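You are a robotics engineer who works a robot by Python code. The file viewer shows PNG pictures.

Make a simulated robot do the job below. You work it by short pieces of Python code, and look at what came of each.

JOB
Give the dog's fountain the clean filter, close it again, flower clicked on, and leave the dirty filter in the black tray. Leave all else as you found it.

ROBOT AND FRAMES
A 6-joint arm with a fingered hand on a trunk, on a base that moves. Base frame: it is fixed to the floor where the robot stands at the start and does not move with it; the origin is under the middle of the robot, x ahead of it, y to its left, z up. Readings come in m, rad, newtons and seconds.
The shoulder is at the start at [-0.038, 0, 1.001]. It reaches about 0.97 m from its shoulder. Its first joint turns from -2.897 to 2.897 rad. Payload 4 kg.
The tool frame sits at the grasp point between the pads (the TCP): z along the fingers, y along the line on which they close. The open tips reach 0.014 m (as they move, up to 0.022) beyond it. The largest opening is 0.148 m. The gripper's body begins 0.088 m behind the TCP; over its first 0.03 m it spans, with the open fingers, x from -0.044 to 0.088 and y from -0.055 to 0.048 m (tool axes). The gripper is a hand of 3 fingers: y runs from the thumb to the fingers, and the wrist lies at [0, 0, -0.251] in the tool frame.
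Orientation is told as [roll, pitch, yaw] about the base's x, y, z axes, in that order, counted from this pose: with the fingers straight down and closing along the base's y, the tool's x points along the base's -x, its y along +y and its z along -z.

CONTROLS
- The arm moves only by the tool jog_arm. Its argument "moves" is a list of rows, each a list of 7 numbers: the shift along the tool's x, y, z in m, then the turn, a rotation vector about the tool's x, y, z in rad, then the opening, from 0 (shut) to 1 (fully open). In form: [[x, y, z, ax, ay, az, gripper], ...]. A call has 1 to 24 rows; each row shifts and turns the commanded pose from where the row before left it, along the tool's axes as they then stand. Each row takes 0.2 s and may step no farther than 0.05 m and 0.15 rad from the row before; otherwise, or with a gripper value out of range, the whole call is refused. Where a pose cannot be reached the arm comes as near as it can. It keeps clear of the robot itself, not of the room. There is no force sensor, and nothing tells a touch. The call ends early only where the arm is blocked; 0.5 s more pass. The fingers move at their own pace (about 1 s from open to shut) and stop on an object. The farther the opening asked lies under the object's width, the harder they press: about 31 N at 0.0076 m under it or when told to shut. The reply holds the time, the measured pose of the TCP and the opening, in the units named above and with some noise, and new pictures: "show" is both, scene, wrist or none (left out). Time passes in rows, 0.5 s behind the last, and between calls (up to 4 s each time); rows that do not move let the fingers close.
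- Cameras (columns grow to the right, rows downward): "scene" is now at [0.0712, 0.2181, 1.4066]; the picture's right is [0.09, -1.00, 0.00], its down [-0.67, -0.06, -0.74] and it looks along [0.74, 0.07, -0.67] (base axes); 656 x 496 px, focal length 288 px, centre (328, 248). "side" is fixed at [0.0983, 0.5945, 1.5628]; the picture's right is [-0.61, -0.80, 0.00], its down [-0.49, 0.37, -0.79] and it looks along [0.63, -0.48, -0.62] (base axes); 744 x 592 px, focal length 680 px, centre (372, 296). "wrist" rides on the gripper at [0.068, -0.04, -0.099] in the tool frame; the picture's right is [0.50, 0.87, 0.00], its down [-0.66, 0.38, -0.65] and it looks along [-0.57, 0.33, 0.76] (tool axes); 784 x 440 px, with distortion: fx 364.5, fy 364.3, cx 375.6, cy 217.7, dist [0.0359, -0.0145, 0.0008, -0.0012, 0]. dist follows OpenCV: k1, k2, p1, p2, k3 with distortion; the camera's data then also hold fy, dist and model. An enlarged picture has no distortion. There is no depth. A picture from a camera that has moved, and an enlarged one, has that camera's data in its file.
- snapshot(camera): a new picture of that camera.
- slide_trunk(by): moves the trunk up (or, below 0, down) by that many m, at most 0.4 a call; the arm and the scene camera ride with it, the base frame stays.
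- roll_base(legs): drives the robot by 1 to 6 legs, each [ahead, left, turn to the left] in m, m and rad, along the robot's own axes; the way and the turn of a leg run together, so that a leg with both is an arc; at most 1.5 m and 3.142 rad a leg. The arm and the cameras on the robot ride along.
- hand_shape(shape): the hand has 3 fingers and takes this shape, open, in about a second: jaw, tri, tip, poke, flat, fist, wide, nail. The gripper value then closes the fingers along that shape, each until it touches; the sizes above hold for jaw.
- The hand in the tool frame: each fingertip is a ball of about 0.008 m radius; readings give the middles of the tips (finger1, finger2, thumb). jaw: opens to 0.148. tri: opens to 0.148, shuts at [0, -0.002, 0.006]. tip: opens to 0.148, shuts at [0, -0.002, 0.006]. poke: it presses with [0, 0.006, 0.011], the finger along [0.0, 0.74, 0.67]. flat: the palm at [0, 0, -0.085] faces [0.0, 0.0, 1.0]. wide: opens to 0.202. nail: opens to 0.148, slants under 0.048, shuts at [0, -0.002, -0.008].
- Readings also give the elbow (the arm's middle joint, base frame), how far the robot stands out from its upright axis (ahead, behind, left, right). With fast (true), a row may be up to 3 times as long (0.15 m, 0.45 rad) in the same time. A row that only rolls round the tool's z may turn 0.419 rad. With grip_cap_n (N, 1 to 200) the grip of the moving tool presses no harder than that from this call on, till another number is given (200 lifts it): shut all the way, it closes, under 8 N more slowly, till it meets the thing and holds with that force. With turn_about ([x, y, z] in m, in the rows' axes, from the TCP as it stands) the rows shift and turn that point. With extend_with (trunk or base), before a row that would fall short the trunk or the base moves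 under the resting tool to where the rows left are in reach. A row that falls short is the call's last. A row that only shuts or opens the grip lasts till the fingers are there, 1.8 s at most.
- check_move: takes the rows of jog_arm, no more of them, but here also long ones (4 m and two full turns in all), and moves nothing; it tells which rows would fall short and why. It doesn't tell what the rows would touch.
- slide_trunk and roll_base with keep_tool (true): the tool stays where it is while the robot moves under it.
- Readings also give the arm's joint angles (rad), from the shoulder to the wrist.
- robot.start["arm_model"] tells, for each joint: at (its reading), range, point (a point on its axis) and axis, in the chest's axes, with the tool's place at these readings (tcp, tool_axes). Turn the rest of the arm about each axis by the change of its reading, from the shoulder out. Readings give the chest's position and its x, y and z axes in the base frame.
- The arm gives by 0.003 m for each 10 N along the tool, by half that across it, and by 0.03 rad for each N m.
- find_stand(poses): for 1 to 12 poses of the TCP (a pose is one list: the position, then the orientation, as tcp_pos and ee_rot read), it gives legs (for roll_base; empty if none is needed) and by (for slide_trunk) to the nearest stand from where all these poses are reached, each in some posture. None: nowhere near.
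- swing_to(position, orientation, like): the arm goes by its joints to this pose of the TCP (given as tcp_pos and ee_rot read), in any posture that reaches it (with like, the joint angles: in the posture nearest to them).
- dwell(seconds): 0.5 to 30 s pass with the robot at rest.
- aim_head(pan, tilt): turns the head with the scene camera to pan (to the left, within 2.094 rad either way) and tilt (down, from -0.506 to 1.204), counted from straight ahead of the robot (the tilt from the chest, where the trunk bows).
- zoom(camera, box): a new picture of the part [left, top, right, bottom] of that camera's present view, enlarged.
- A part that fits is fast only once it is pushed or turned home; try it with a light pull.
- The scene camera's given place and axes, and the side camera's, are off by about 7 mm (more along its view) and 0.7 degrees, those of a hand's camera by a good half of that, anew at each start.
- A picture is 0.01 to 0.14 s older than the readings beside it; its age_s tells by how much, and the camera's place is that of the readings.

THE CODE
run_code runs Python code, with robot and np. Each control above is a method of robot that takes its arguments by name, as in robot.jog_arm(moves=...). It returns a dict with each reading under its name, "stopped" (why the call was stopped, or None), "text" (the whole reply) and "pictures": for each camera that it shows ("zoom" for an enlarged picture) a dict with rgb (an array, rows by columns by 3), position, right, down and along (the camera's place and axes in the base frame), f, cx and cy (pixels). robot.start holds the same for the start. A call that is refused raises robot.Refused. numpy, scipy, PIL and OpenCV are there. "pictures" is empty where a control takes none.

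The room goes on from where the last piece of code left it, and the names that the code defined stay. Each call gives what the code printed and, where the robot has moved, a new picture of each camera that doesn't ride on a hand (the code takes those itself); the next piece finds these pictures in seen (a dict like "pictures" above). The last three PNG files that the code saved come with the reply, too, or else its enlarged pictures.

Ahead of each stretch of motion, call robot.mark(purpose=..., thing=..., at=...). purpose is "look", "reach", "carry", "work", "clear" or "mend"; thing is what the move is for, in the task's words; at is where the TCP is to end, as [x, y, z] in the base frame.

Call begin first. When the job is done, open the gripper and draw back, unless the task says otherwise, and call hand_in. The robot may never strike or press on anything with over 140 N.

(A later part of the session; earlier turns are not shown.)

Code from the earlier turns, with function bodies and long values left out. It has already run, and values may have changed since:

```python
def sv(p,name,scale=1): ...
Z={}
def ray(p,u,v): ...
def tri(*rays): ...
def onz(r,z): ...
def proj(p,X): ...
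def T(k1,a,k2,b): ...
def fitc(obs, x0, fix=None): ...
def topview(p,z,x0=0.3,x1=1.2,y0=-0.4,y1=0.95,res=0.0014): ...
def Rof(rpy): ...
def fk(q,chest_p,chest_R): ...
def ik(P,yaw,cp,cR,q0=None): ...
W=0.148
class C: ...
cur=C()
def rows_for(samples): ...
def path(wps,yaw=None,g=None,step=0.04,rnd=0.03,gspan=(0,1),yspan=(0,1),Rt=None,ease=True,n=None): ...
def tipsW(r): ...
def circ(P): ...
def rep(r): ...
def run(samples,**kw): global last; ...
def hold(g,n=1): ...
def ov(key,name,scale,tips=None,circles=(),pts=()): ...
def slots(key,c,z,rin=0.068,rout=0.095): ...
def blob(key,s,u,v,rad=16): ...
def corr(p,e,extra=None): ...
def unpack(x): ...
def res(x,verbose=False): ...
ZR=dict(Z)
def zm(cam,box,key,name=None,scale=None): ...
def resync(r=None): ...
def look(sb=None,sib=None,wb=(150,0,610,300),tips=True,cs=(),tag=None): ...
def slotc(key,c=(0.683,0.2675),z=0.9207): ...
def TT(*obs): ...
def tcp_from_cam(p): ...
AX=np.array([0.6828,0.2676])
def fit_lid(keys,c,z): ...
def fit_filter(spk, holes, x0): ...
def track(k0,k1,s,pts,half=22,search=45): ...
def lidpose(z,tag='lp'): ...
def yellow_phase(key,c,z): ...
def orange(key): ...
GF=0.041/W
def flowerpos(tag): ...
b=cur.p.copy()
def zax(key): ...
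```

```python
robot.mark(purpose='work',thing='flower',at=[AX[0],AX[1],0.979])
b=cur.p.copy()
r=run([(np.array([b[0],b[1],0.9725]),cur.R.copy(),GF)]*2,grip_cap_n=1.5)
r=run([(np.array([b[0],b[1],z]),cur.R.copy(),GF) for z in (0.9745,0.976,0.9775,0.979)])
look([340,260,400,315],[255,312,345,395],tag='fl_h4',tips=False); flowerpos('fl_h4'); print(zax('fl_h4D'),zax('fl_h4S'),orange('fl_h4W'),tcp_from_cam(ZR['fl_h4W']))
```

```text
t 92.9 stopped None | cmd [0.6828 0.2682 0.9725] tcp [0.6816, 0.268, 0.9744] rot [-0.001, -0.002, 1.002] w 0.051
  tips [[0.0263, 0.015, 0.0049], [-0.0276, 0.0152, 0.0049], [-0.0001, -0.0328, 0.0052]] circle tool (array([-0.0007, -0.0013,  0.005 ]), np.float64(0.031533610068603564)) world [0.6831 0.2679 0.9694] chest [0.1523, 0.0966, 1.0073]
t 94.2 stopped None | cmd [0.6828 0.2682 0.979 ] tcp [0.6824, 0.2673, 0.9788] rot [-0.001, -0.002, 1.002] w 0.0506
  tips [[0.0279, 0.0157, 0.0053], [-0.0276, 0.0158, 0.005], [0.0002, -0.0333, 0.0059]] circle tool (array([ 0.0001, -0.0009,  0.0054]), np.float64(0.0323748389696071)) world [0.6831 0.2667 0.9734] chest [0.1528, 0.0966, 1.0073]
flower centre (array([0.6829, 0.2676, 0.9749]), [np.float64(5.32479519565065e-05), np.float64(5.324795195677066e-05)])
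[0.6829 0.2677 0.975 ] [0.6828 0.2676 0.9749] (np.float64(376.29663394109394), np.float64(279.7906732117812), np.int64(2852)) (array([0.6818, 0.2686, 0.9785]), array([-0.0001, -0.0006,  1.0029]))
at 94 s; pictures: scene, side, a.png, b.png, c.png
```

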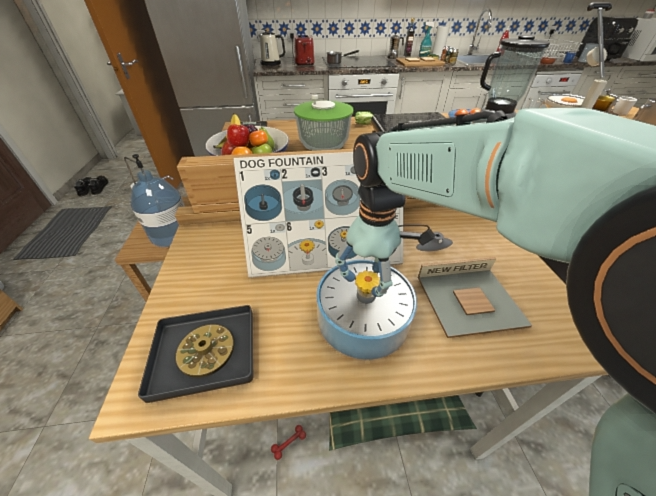

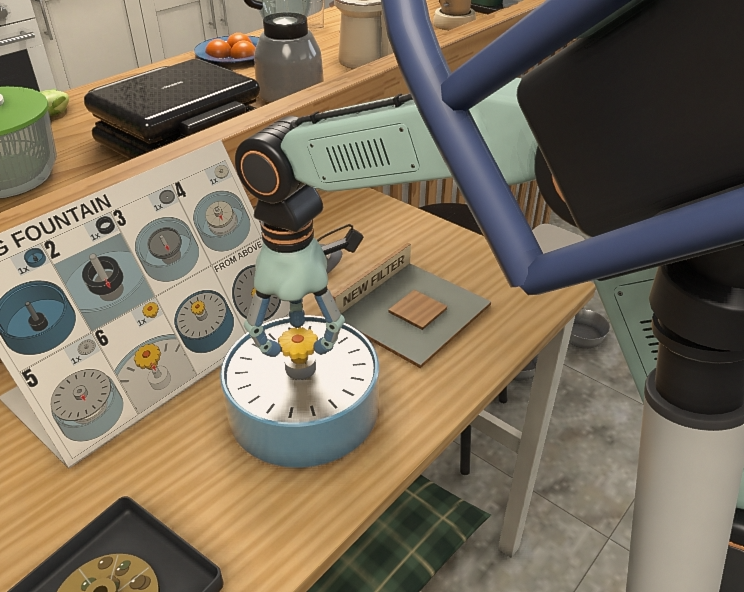

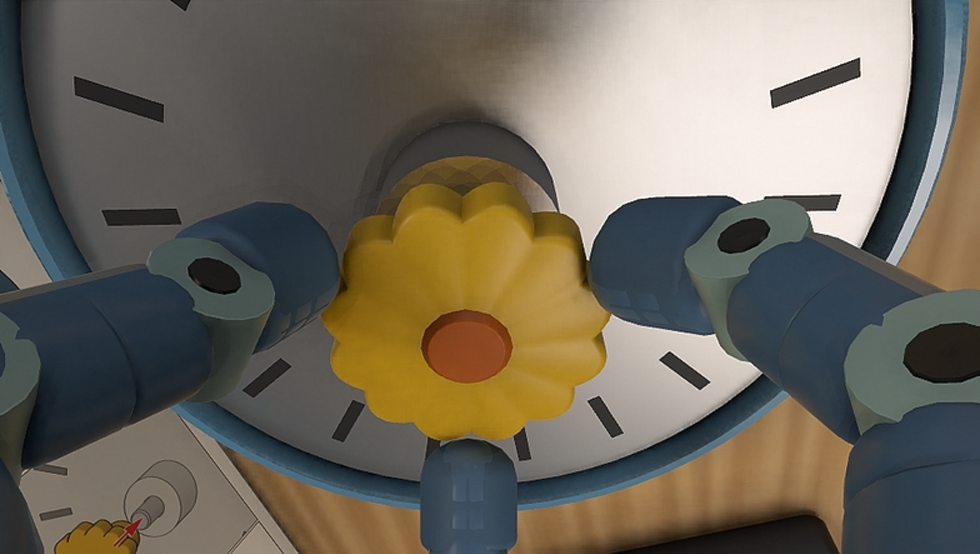

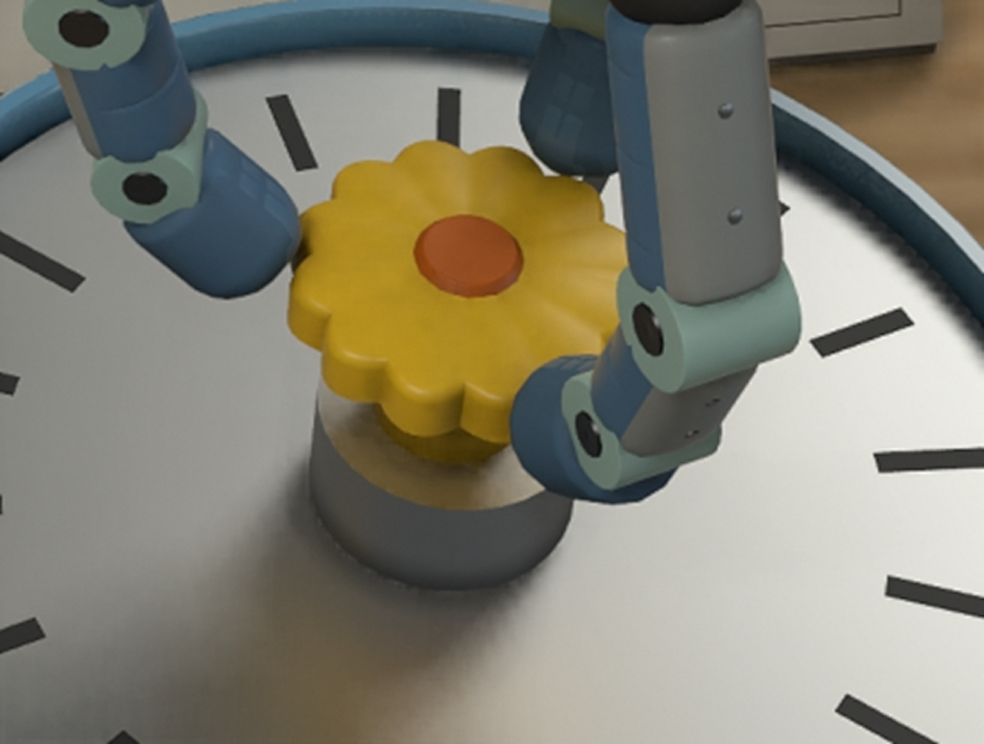

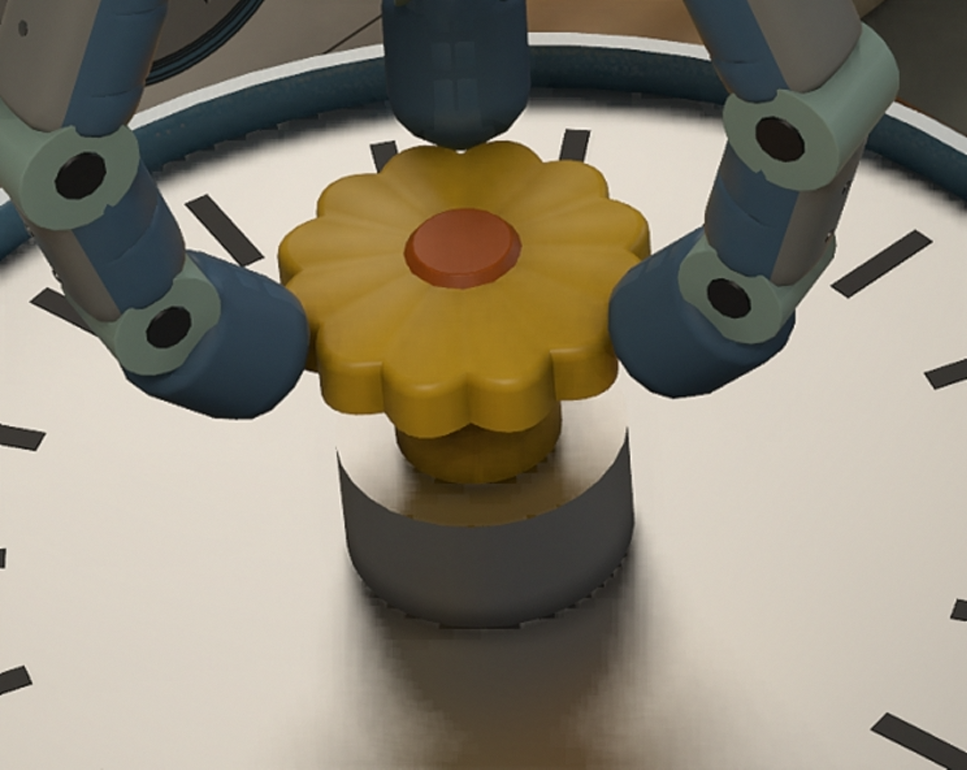

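```python
robot.mark(purpose='clear',thing='flower',at=[0.56,0.14,1.07])
b=cur.p.copy()
s=[(b.copy(),cur.R.copy(),0.064/W),(b+[0,0,0.004],cur.R.copy(),0.076/W)]
p0,g0=cur.p.copy(),cur.g; cur.p,cur.g=s[-1][0].copy(),s[-1][2]
s+=path([[b[0],b[1],1.06],[0.56,0.14,1.07]],g=1.0,step=0.04,rnd=0.04,gspan=(0.1,0.8))
cur.p,cur.g=p0,g0
r=run(s,grip_cap_n=200)
zm('scene',[340,260,400,315],'endS'); zm('side',[255,312,345,395],'endD'); flowerpos('end'); print(zax('endD'),zax('endS'))
x=lidpose(0.921,'le')
zm('scene',[120,200,560,420],'fin','a.png')
```

```text
t 97.3 stopped None | cmd [0.56 0.14 1.07] tcp [0.5586, 0.1408, 1.0699] rot [0.002, -0.001, 1.004] w 0.148
  tips [[0.0715, 0.0411, 0.0057], [-0.0712, 0.0412, 0.0062], [0.0002, -0.0819, 0.0059]] circle tool (array([0.0001, 0.0003, 0.0059]), np.float64(0.08221101742973018)) world [0.5583 0.1409 1.064 ] chest [0.1529, 0.0967, 1.0073]
flower centre (array([0.6829, 0.2676, 0.9749]), [np.float64(5.3728010994481026e-05), np.float64(5.3728010994644944e-05)])
[0.6828 0.2676 0.9748] [0.6828 0.2677 0.975 ]
(array([ 0.683 ,  0.267 ,  0.9208,  0.0005,  0.0005, -0.0253]), 30, np.float64(0.0955404806485376))
at 97 s; pictures: scene, side, b.png, c.png, a.png
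```

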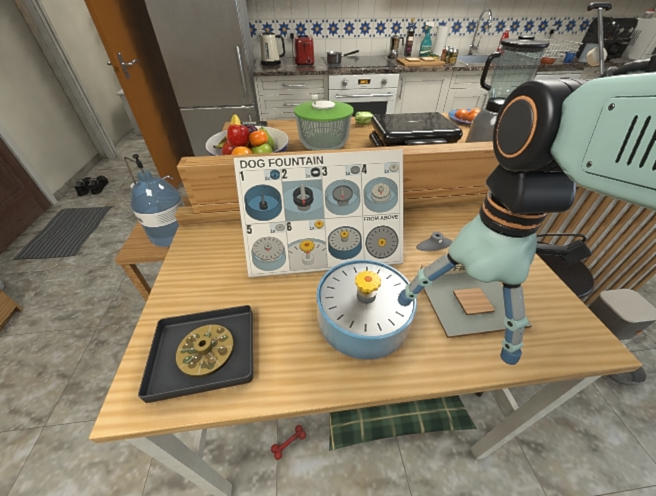

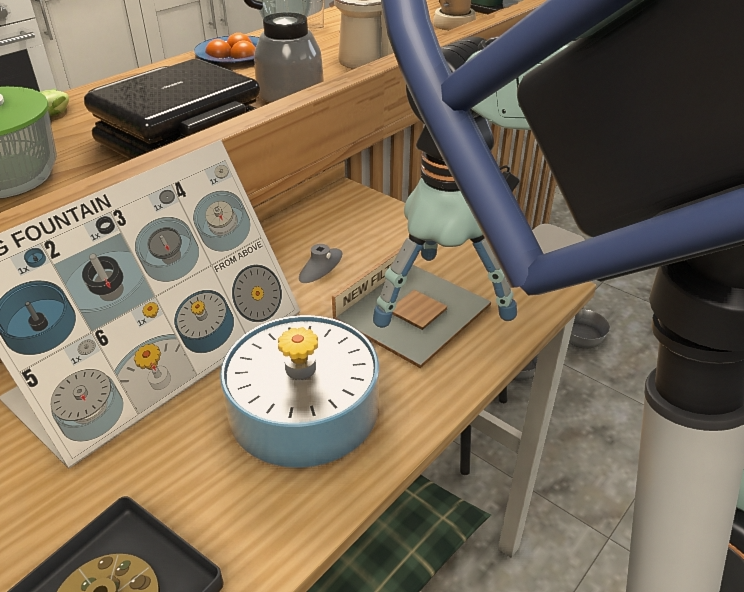

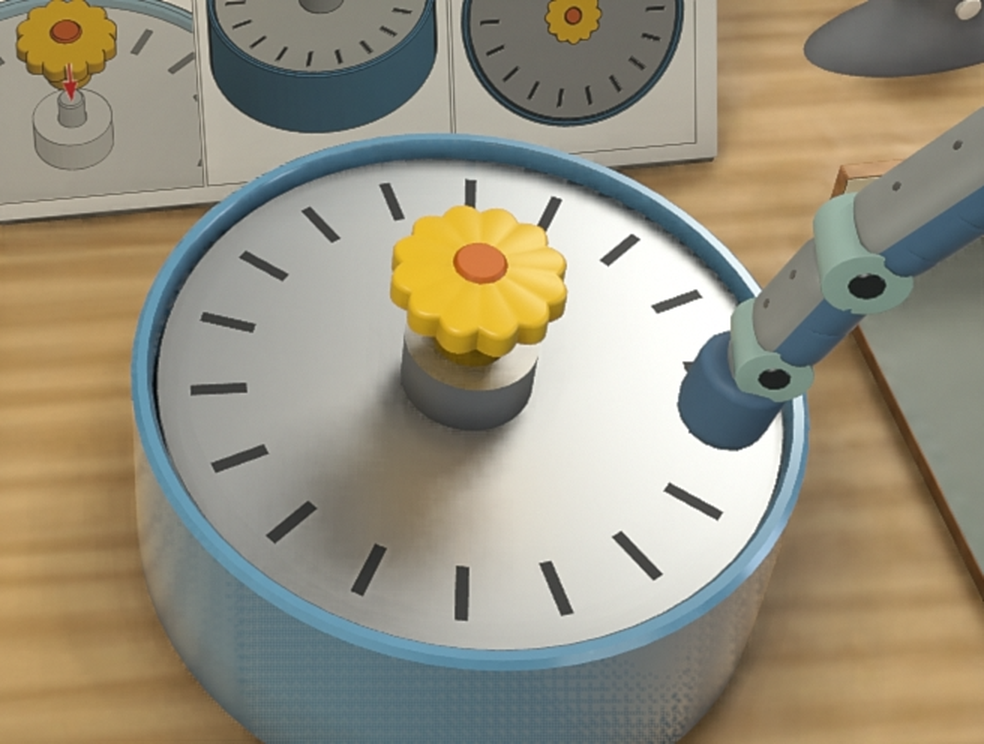

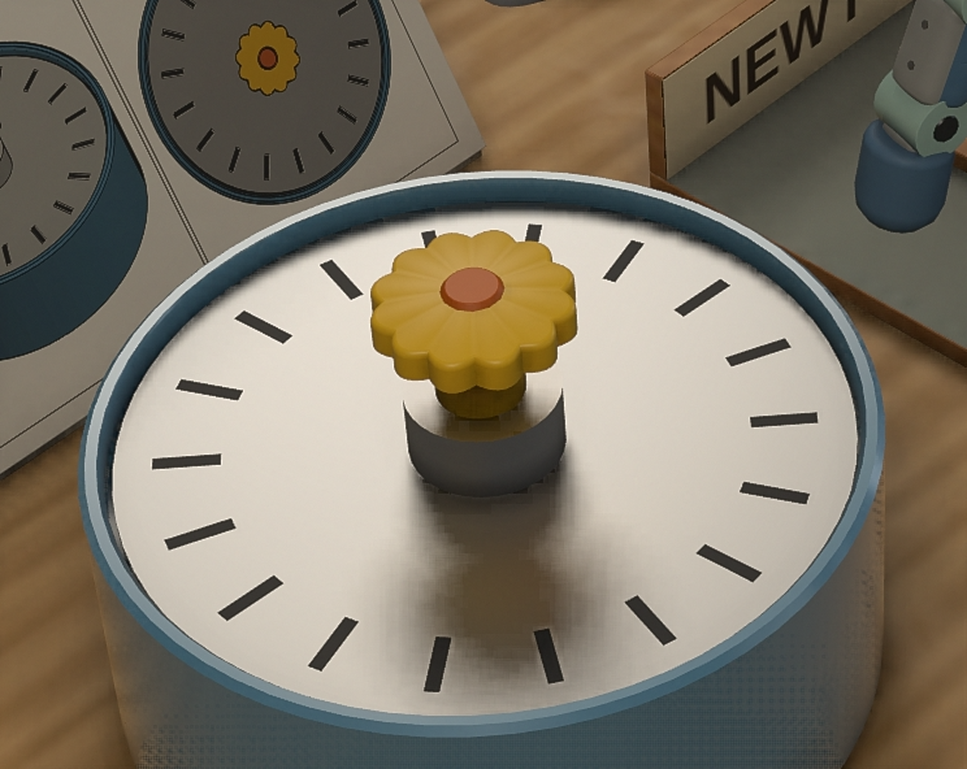

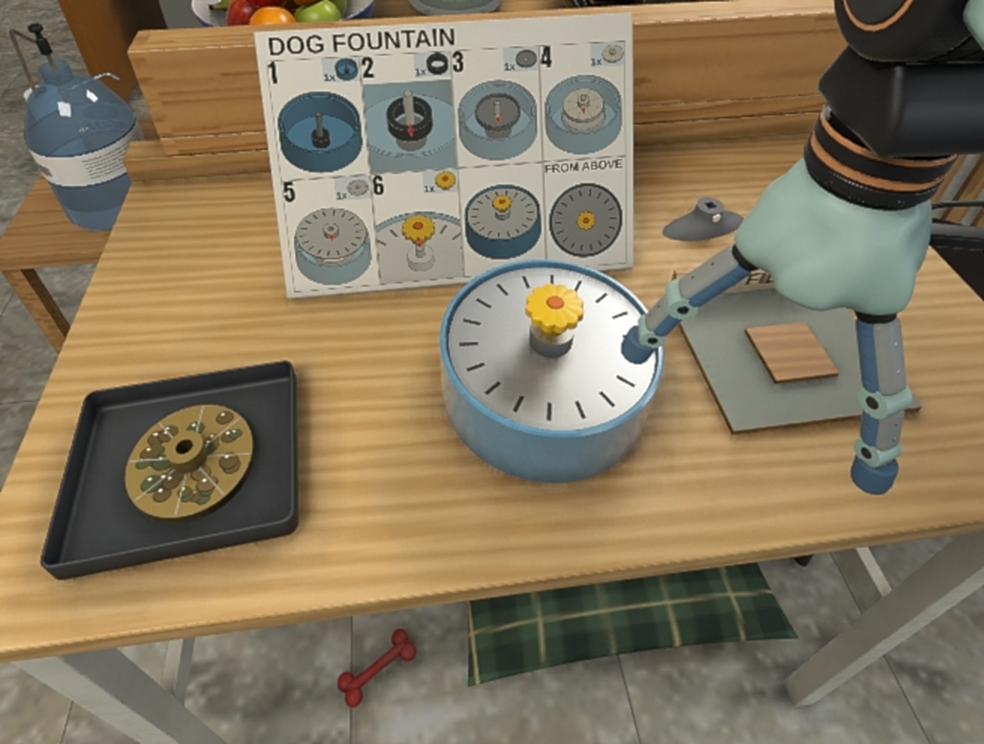

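Request:
hand_in()

```text
Handed in.
```

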